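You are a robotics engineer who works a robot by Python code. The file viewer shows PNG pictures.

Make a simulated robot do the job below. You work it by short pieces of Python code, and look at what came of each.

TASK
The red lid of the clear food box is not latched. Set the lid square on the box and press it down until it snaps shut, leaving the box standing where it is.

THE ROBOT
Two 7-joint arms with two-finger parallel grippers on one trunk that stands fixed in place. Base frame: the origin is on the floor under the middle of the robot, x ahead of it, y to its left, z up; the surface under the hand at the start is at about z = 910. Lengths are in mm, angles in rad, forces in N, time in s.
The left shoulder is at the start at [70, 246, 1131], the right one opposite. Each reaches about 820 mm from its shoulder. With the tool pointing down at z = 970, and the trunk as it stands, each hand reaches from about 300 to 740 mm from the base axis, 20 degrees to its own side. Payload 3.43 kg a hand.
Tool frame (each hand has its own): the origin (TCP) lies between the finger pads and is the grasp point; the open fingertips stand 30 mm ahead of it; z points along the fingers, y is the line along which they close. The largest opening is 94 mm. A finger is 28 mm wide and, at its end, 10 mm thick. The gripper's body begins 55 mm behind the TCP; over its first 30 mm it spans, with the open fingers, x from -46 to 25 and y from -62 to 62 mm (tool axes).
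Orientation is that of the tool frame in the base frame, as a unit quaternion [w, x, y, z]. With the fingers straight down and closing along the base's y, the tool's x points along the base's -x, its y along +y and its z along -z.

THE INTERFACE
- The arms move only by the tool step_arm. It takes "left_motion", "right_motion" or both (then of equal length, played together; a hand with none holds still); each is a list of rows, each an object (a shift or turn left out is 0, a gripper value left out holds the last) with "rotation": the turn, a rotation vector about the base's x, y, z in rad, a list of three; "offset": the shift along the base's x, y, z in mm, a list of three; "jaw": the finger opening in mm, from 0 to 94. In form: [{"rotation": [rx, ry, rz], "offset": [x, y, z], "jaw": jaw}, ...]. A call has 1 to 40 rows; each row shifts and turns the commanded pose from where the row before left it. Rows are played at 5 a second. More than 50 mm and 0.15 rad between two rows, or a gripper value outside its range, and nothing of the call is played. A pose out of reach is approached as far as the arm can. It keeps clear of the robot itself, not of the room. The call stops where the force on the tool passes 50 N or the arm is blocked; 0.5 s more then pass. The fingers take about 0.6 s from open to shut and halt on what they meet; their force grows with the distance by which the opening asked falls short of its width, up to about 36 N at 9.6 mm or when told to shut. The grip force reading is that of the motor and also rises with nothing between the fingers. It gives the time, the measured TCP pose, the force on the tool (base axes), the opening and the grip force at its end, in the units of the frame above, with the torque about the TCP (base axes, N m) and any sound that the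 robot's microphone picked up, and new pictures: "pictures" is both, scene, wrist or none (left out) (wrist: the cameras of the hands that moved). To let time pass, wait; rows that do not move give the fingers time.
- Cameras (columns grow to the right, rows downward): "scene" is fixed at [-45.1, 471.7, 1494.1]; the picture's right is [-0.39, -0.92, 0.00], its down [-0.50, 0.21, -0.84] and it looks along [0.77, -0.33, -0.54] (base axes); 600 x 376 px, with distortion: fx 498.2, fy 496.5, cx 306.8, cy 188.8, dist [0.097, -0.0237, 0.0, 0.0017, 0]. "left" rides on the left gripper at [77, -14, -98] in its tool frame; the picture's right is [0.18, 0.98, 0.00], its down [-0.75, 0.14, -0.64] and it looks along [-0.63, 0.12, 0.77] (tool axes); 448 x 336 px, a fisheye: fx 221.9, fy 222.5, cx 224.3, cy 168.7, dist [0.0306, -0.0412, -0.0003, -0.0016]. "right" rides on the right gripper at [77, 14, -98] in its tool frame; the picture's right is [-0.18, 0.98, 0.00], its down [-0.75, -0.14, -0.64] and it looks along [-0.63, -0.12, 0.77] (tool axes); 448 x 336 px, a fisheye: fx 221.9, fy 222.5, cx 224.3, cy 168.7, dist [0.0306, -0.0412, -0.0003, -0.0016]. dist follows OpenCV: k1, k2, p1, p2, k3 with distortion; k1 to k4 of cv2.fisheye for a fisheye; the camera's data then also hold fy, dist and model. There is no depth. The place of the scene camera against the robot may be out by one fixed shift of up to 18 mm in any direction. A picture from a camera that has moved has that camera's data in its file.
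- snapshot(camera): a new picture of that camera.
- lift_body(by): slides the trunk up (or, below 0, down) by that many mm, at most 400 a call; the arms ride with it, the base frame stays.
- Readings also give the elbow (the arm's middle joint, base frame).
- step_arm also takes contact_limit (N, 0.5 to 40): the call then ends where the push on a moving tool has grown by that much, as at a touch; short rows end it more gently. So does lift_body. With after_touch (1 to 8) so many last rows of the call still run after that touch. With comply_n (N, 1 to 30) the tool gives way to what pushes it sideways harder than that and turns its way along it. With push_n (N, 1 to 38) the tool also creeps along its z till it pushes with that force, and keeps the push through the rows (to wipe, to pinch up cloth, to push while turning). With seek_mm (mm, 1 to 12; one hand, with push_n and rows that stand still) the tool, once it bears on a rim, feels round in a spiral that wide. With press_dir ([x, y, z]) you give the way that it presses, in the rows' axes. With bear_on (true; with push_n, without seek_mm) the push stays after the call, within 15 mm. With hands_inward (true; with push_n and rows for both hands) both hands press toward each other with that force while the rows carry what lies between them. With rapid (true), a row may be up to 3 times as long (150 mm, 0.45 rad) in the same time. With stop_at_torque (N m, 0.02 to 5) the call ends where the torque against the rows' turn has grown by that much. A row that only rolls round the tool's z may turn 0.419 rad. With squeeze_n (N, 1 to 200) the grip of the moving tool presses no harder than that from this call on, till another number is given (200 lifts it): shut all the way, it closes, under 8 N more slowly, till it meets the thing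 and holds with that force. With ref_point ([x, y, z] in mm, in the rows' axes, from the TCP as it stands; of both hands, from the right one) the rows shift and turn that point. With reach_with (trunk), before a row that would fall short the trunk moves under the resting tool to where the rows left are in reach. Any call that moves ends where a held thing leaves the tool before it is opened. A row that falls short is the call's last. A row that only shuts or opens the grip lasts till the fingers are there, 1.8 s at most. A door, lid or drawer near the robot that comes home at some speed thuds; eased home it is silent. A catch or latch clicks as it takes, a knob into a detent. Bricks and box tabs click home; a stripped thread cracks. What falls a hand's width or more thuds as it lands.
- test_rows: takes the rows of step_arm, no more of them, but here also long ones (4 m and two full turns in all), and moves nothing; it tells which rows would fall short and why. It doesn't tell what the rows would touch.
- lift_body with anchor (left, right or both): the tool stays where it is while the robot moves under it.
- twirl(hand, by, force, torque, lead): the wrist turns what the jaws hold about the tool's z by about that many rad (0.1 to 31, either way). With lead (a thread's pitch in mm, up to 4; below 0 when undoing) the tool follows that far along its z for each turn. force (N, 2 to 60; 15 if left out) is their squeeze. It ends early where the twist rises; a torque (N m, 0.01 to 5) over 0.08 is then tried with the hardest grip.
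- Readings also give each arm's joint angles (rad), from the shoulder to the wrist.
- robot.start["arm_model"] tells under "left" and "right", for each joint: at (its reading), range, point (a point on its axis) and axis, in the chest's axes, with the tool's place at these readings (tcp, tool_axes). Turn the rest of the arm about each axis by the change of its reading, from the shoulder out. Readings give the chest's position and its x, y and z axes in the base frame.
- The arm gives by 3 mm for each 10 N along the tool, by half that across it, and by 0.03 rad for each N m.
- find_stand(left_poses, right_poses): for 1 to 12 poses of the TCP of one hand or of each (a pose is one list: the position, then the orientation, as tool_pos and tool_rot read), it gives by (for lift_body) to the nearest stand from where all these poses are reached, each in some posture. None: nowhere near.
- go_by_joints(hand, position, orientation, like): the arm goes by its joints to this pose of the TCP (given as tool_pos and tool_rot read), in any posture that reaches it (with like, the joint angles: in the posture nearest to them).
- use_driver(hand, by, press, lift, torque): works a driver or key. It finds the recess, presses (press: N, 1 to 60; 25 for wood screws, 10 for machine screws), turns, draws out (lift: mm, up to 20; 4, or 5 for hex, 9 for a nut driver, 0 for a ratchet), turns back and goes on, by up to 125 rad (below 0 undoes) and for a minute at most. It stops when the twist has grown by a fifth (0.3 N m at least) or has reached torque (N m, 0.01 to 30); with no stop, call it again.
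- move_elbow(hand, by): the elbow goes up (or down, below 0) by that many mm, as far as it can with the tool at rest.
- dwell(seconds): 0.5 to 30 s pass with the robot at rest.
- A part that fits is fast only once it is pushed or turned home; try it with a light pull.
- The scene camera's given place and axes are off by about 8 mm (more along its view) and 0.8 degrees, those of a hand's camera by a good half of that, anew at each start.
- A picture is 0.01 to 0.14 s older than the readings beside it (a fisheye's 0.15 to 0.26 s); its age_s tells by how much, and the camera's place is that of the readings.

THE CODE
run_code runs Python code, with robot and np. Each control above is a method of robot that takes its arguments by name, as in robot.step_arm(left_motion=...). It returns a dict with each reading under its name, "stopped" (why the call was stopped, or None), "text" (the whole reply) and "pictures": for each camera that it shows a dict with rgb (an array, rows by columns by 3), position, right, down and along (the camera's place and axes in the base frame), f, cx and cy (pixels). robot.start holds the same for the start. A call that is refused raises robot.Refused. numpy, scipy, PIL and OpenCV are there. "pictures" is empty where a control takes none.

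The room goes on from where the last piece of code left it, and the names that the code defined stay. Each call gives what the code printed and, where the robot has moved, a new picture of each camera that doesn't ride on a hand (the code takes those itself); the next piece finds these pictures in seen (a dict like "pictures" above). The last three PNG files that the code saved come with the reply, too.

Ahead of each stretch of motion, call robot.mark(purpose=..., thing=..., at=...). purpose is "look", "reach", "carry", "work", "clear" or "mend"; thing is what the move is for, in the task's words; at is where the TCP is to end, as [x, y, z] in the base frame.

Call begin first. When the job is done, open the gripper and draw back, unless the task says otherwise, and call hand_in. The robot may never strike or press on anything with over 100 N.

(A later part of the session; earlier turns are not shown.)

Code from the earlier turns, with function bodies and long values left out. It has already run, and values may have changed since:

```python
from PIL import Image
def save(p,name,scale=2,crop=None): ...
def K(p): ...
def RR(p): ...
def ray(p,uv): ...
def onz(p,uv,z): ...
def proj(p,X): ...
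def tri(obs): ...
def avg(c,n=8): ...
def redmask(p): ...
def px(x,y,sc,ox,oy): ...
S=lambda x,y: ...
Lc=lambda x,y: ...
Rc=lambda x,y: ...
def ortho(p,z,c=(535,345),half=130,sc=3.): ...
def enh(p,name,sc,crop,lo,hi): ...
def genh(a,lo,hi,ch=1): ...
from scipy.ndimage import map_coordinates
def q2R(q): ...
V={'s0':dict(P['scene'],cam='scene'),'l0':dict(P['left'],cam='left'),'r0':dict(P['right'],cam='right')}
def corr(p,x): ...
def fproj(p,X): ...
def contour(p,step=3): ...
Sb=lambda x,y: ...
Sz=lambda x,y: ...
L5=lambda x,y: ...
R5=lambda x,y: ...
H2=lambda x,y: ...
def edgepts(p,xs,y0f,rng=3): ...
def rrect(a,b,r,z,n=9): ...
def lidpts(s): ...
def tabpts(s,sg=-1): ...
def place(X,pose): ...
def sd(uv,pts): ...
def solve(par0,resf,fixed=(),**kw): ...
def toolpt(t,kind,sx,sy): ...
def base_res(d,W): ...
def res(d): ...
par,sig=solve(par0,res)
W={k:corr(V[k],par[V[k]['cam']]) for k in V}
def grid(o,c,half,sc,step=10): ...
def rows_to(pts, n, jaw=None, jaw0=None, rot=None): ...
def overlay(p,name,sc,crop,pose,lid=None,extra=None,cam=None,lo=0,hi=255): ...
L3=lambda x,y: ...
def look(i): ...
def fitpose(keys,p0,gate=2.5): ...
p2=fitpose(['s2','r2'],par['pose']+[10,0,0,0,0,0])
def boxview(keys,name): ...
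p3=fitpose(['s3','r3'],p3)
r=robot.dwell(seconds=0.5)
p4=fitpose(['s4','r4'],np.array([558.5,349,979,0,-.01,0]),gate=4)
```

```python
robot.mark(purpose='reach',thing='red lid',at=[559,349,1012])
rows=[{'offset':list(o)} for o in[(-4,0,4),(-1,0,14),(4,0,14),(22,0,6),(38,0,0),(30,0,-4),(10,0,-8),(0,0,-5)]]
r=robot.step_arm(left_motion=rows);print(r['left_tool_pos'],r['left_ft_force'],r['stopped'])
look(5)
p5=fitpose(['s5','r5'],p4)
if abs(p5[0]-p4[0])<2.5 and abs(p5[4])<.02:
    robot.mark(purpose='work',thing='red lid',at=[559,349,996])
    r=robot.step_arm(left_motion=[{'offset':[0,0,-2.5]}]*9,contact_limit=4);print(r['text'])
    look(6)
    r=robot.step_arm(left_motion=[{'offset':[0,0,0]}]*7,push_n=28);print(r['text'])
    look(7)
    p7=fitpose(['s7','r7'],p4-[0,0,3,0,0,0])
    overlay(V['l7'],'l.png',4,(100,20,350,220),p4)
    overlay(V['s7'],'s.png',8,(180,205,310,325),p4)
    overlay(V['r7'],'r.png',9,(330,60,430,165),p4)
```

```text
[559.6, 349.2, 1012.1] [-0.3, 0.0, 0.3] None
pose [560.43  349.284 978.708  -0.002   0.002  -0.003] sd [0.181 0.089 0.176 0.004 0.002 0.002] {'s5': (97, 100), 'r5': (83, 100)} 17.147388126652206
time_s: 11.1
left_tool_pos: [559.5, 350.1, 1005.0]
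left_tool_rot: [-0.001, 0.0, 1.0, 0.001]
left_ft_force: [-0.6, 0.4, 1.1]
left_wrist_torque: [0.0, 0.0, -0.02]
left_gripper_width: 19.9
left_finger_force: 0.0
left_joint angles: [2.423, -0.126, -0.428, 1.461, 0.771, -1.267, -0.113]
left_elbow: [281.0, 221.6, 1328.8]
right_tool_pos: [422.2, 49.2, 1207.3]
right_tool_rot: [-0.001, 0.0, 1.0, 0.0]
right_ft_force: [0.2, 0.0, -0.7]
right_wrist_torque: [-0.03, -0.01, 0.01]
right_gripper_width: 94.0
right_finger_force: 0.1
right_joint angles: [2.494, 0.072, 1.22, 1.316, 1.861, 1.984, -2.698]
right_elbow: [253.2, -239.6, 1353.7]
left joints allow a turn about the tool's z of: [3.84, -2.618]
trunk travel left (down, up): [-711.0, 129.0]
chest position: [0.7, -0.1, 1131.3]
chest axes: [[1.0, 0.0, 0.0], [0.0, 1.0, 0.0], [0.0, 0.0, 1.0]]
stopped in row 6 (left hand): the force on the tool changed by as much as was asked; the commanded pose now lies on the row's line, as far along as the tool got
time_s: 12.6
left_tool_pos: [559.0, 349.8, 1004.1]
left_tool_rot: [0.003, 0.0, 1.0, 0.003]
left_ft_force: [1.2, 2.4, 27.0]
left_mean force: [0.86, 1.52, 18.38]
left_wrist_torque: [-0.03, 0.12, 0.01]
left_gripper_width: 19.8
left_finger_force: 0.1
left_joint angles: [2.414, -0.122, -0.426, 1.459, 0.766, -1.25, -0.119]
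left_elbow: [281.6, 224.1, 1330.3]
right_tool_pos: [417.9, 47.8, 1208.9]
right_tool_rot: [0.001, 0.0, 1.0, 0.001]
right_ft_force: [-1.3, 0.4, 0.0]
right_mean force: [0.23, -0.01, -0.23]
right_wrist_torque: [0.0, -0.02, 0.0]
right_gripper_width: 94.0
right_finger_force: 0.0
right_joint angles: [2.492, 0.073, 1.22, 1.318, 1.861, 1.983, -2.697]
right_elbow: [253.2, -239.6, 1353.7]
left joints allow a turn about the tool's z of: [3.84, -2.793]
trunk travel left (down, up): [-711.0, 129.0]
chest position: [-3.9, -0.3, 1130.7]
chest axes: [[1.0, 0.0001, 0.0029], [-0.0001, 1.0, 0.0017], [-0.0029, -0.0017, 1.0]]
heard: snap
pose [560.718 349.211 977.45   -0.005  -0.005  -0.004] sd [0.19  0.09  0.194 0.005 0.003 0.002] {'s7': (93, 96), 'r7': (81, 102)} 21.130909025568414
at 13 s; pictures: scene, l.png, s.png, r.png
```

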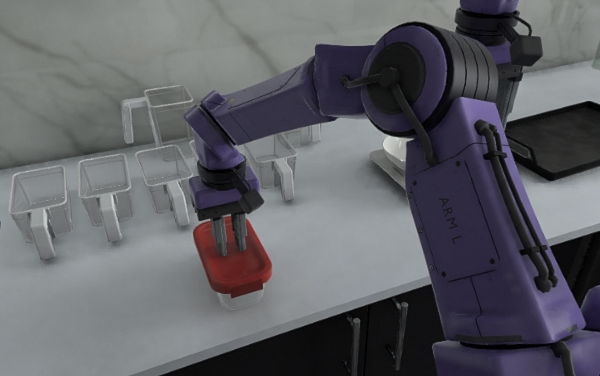

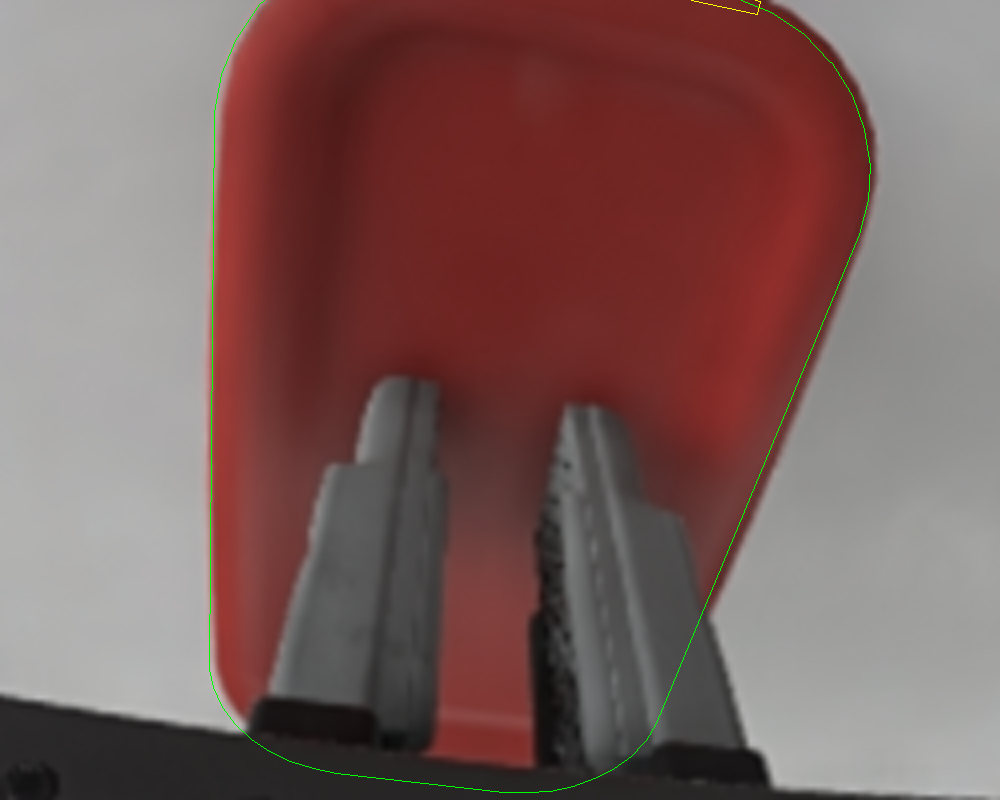

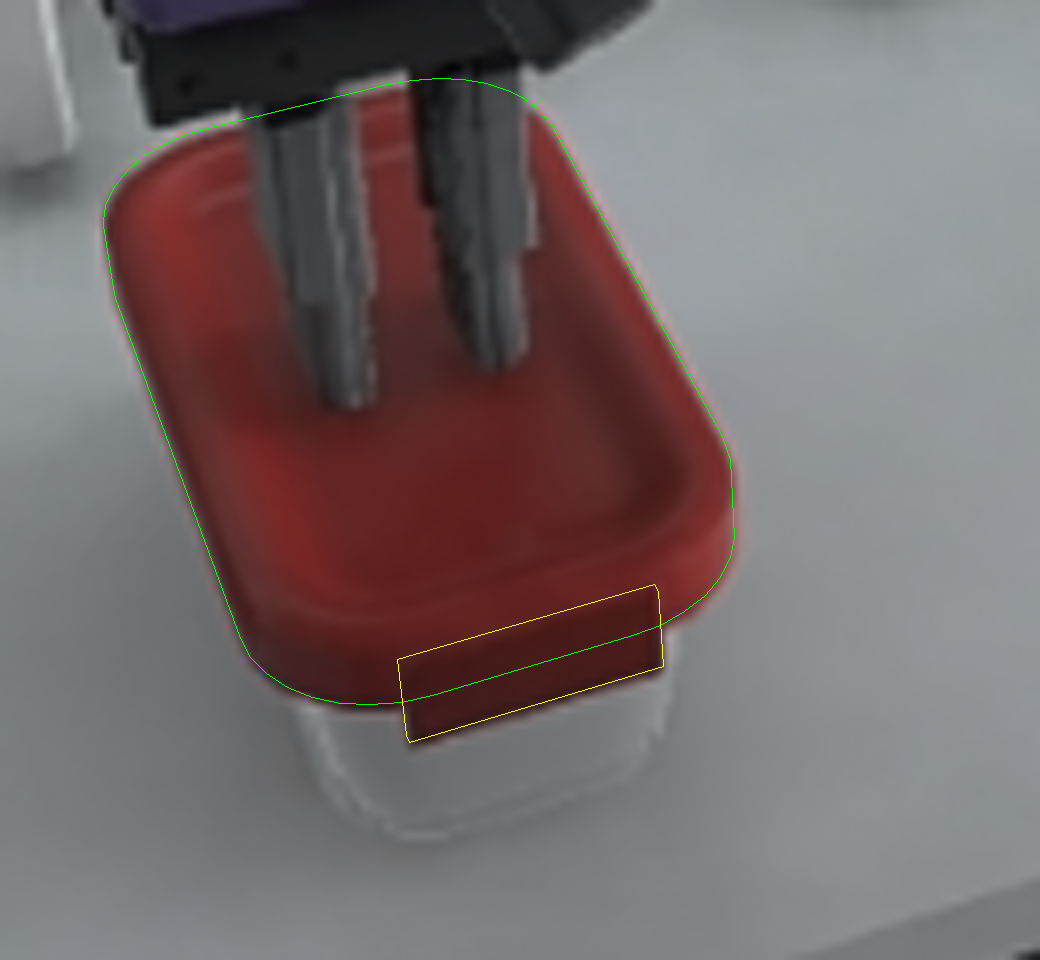

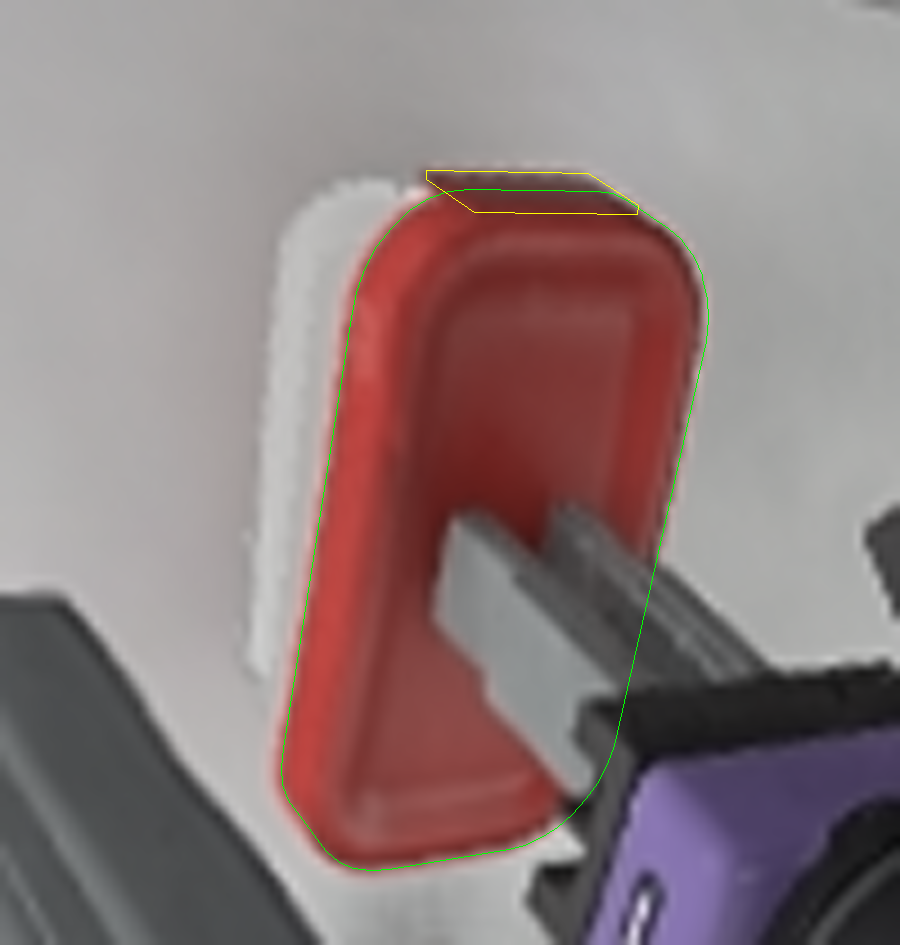

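```python
look(8)
def edge_shift(ka,kb,pose):
    out=[]
    w=corr(V[ka],par['scene'])
    a_,b_,r_,h,e=par['lid'][:5]
    pts={'tab':[[-84.1,y,-26.9] for y in(-18,-9,0,9,18)],
         'nearskirtL':[[-81,30,-17.7],[-78,35,-17.7]],'nearskirtR':[[-80,-32,-17.7]],
         'farL':[[80.5,27,-.7],[79,31,-.7],[77,35,-.7]],'farR':[[75,-37,-.7],[72,-40,-.7]],'farmid':[[82.5,-8,-.7],[82.5,-12,-.7]]}
    for n,ps in pts.items():
        o=[]
        for q in ps:
            X=place(np.array(q,float),pose);s=np.linspace(-7,6,131);uv=fproj(w,X+s[:,None]*[0,0,1]);z=[]
            for k in(ka,kb):
                g=V[k]['rgb']@np.array([.3,.59,.11]);v=map_coordinates(g,[uv[:,1],uv[:,0]],order=3);dv=abs(np.gradient(v));j=np.argmax(dv);ww=np.clip(dv-.5*dv[j],0,None);z.append(np.sum(ww*s)/ww.sum())
            o.append(z[1]-z[0])
        print(ka,kb,n,np.round(o,2))
edge_shift('s5','s6',p5);edge_shift('s5','s7',p5);edge_shift('s5','s8',p5);edge_shift('s4','s8',p5)
Image.fromarray(np.hstack([overlay(V[k],None,8,(185,210,285,315),p5) for k in('s5','s8')])).save('s.png')
p8=fitpose(['s8','r8'],p7)
```

```text
s5 s6 tab [ 0.01 -0.05 -0.02  0.   -0.02]
s5 s6 nearskirtL [-0.06 -0.  ]
s5 s6 nearskirtR [0.02]
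s5 s6 farL [ 0.65 -0.05 -0.02]
s5 s6 farR [4.47 7.77]
s5 s6 farmid [4.43 3.65]
s5 s7 tab [-1.22 -1.78 -1.89 -1.24 -1.59]
s5 s7 nearskirtL [-1.99 -1.9 ]
s5 s7 nearskirtR [-1.97]
s5 s7 farL [ 2.88  3.11 -1.43]
s5 s7 farR [2.16 5.74]
s5 s7 farmid [4.23 1.72]
s5 s8 tab [-1.21 -1.78 -1.89 -1.22 -1.59]
s5 s8 nearskirtL [-2.  -1.9]
s5 s8 nearskirtR [-1.96]
s5 s8 farL [ 2.87  3.12 -1.43]
s5 s8 farR [2.18 5.74]
s5 s8 farmid [4.26 1.74]
s4 s8 tab [-6.44 -1.82 -1.91 -0.18  0.93]
s4 s8 nearskirtL [-2.02 -1.9 ]
s4 s8 nearskirtR [1.98]
s4 s8 farL [ 2.86  3.08 -1.43]
s4 s8 farR [1.81 2.55]
s4 s8 farmid [2.65 1.23]
pose [560.713 349.21  977.453  -0.005  -0.005  -0.004] sd [0.19  0.09  0.194 0.005 0.003 0.002] {'s8': (93, 96), 'r8': (81, 102)} 20.963482500261364
at 13 s; pictures: s.png
```

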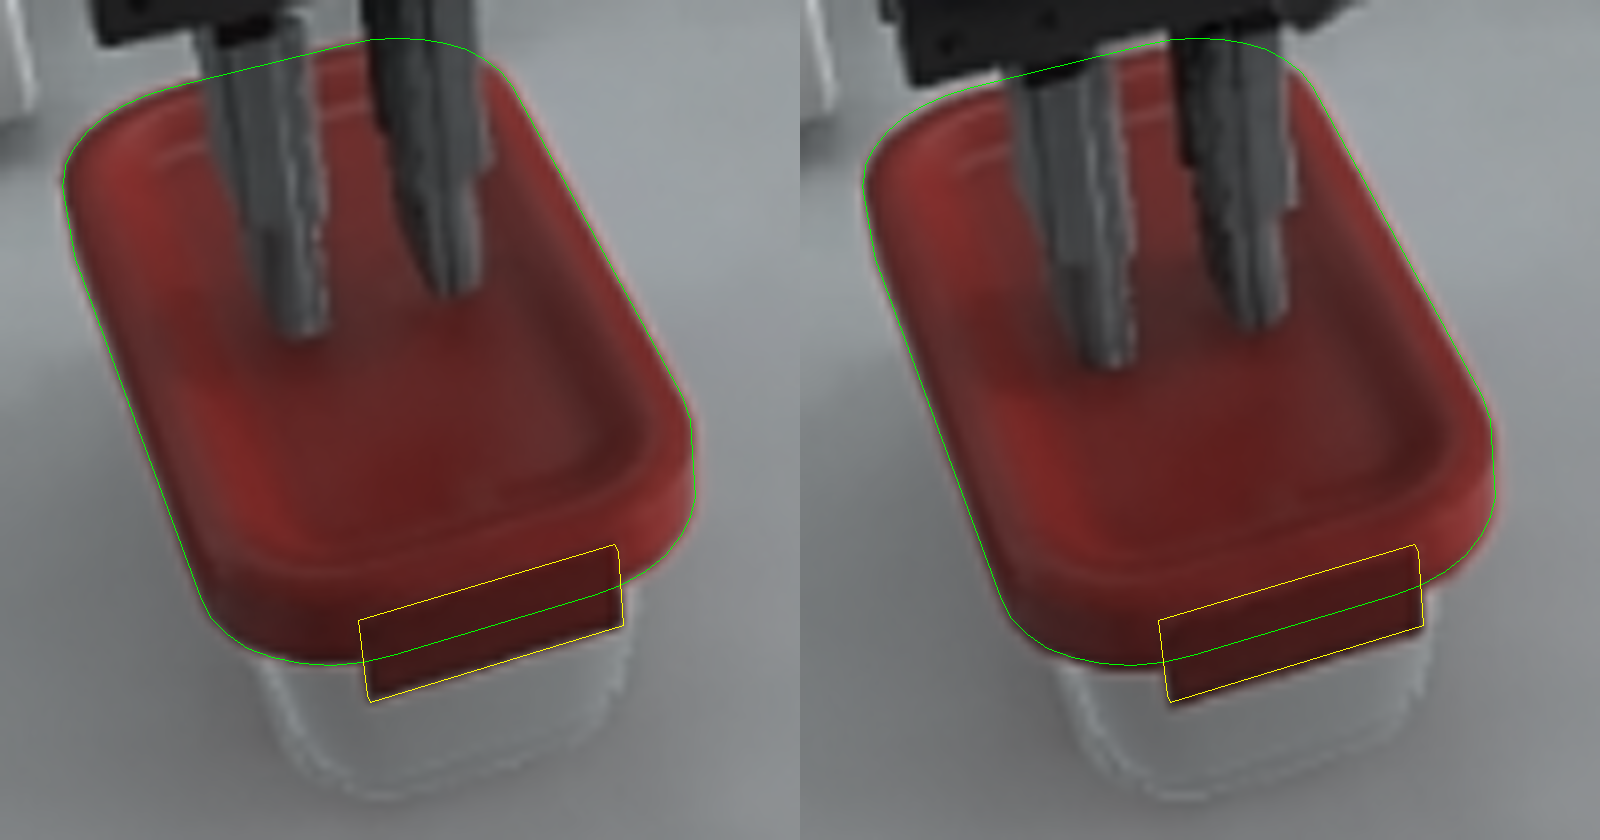

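```python
def col_edge(k,x,y0,y1,sign):
    g=V[k]['rgb']@np.array([.3,.59,.11]);s=np.linspace(y0,y1,int((y1-y0)*20)+1);v=map_coordinates(g,[s,np.full(len(s),x)],order=3);dv=sign*np.gradient(v);j=np.argmax(dv);w=np.clip(dv-.5*dv[j],0,None);return np.sum(w*s)/w.sum()
def ends(ka,kb):
    w=W['s0']
    sf=np.diff(fproj(w,[[636,385,978],[636,385,977]]),axis=0)[0];sn=np.diff(fproj(w,[[477,349,952],[477,349,951]]),axis=0)[0]
    for nm,xs,y0,y1,sg,sc in[('farL',range(197,204),218,228,-1,sf),('farmid',range(225,231),213.5,220,-1,sf),('tab',range(234,260),285,301,1,sn),('nearL',range(218,229),288,297,1,sn)]:
        a=np.array([col_edge(ka,x,y0,y1,sg) for x in xs]);b=np.array([col_edge(kb,x,y0,y1,sg) for x in xs]);sl=np.polyfit(list(xs),a,1)[0]
        print(nm,'sink mm',np.round((b-a).mean()/(sc[1]-sl*sc[0]),2),np.round(b-a,2)[:8])
ends('s5','s8')
```

```text
farL sink mm 1.27 [0.84 0.86 0.68 0.82 0.33 0.57 0.45]
farmid sink mm 1.5 [0.85 0.74 0.58 0.47 0.82 0.92]
tab sink mm 1.58 [0.93 0.75 0.94 0.92 0.66 0.78 0.88 0.62]
nearL sink mm 1.73 [0.49 0.84 0.86 0.33 0.83 0.94 0.96 0.97]
at 13 s; pictures: none, as the robot has not moved
```

```python
cur=np.array([559,349.8,1004.]);g=np.array([525,360,1130.])
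robot.mark(purpose='clear',thing='red lid',at=g.tolist())
rows=rows_to([cur,[559,350,1080],g],7)
for i,j in zip(range(2,7),(45,70,94,94,94)):rows[i]['jaw']=j
r=robot.step_arm(left_motion=rows);print(r['text'])
look(9);ends('s5','s9')
p9=fitpose(['s9','r9'],p7)
overlay(V['s9'],'s.png',8,(180,205,310,325),p9)
overlay(V['r9'],'r.png',9,(330,60,430,165),p9)
boxview(['r0','r9','s0','s9'],'o.png')
```

```text
time_s: 14.7
left_tool_pos: [525.6, 359.8, 1116.3]
left_tool_rot: [-0.001, -0.001, 1.0, 0.001]
left_ft_force: [0.5, -0.8, 0.4]
left_wrist_torque: [0.04, 0.03, 0.0]
left_gripper_width: 93.9
left_finger_force: 0.0
left_joint angles: [2.662, -0.134, -0.463, 1.487, 0.775, -1.522, -0.019]
left_elbow: [225.9, 219.9, 1375.3]
right_tool_pos: [421.8, 49.8, 1208.7]
right_tool_rot: [-0.001, 0.0, 1.0, 0.0]
right_ft_force: [-0.5, -0.1, -0.2]
right_wrist_torque: [0.01, 0.02, -0.03]
right_gripper_width: 94.0
right_finger_force: 0.1
right_joint angles: [2.494, 0.072, 1.22, 1.316, 1.861, 1.984, -2.698]
right_elbow: [253.2, -239.6, 1353.7]
left joints allow a turn about the tool's z of: [4.712, -1.571]
trunk travel left (down, up): [-711.0, 129.0]
chest position: [-0.4, -0.7, 1131.7]
chest axes: [[1.0, 0.0, -0.0002], [0.0, 1.0, -0.0001], [0.0002, 0.0001, 1.0]]
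farL sink mm 1.24 [0.83 0.86 0.51 0.8  0.28 0.73 0.41]
farmid sink mm 1.43 [0.9  0.84 0.41 0.36 0.79 0.85]
tab sink mm 1.41 [0.91 0.7  0.94 0.63 0.47 0.71 0.79 0.47]
nearL sink mm 1.7 [0.48 0.84 0.86 0.21 0.81 0.94 0.96 0.96]
pose [560.695 349.156 977.178  -0.001   0.001  -0.004] sd [0.176 0.088 0.156 0.004 0.002 0.002] {'s9': (113, 113), 'r9': (97, 97)} 22.106108641978405
at 15 s; pictures: scene, s.png, r.png, o.png
```

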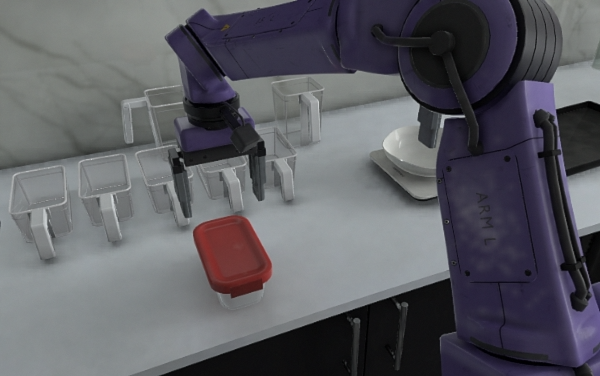

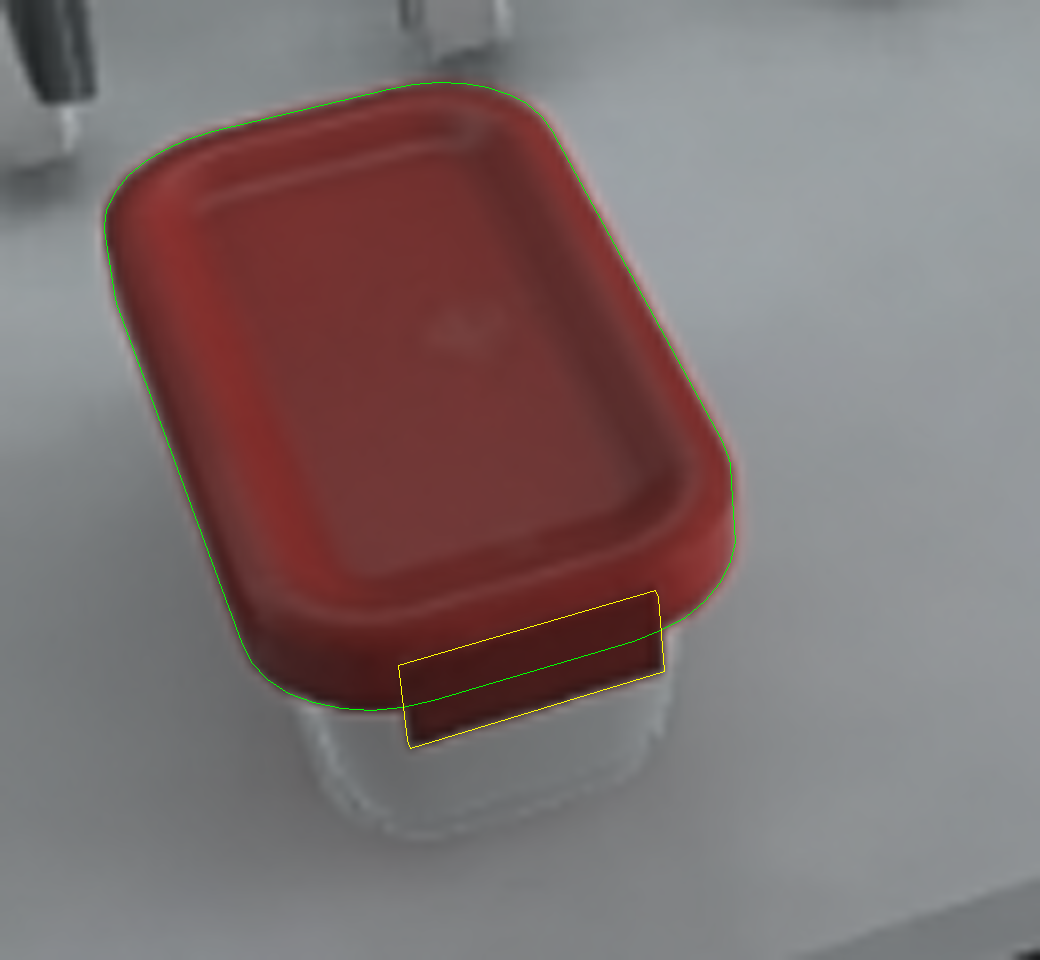

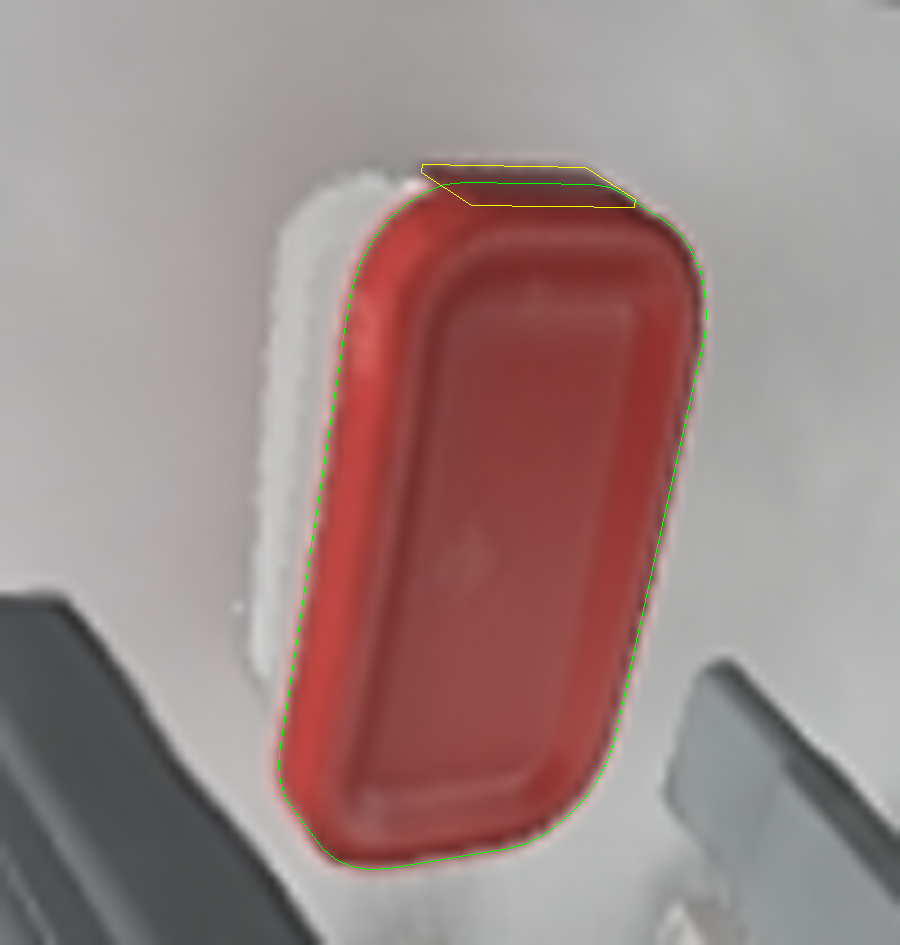

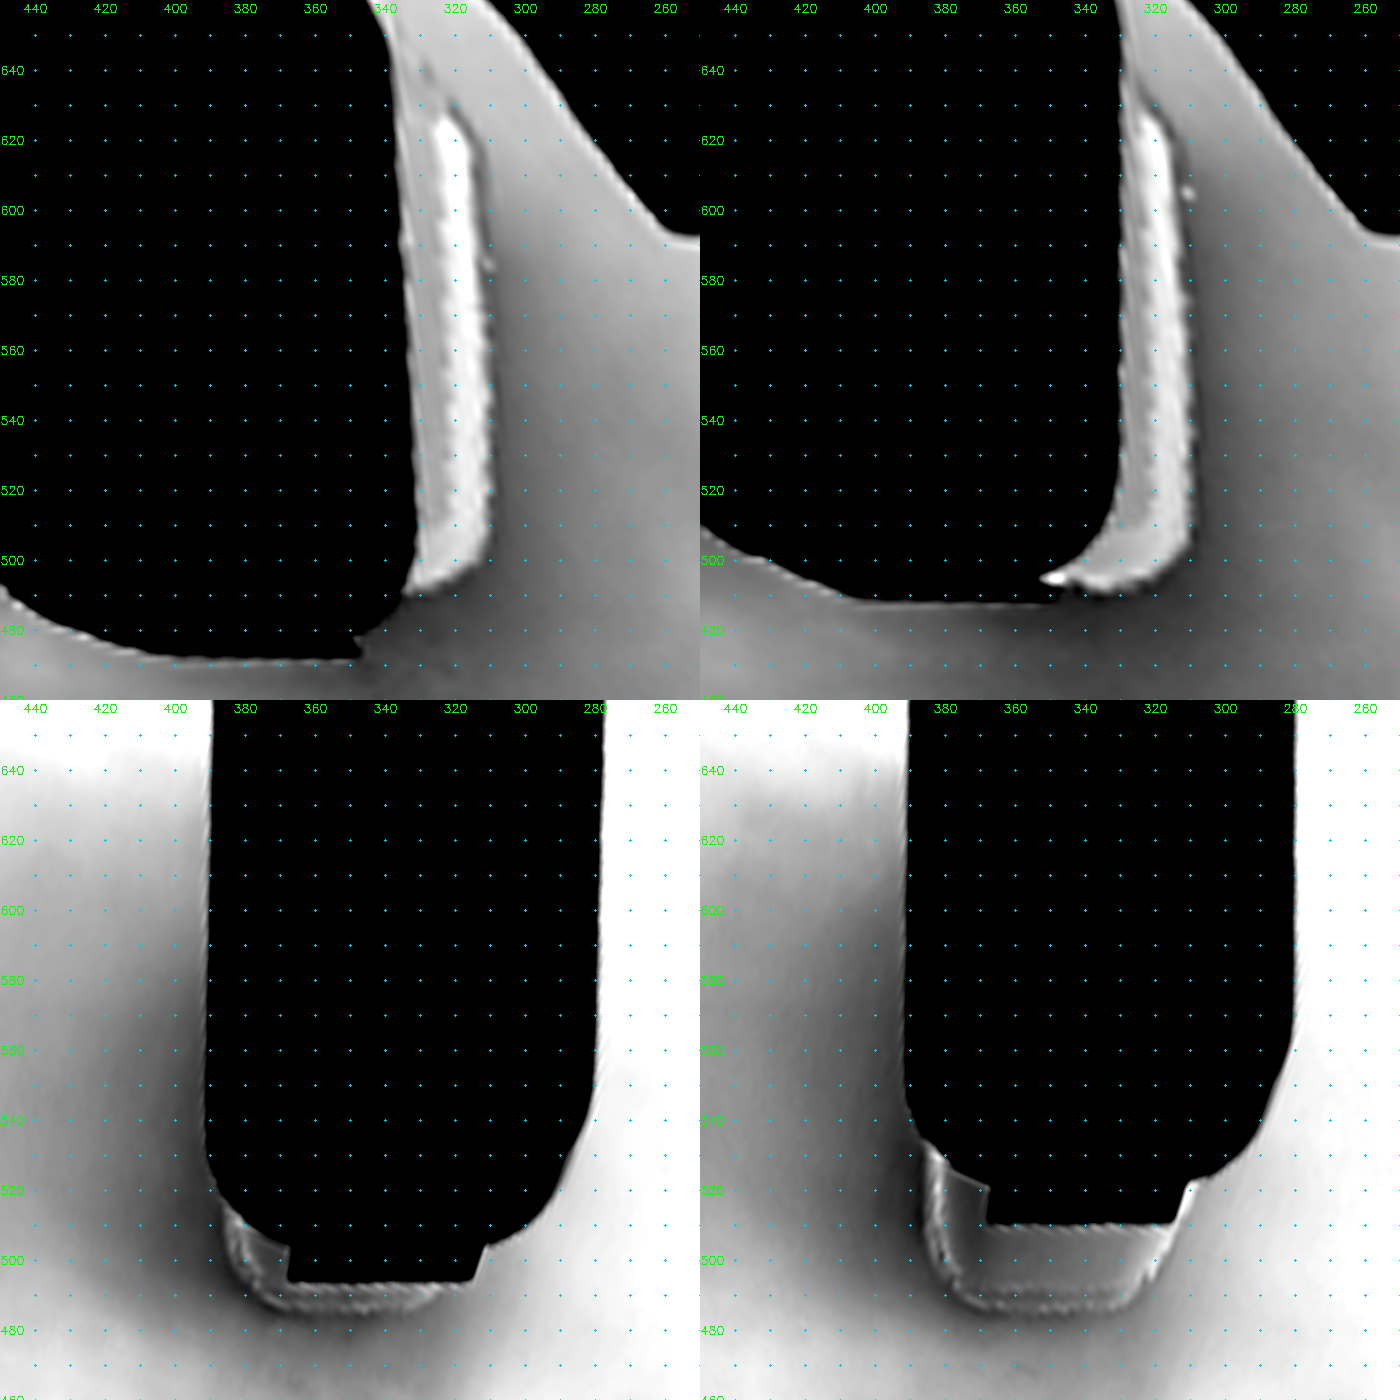

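Request:
hand_in()

```text
Handed in.
```

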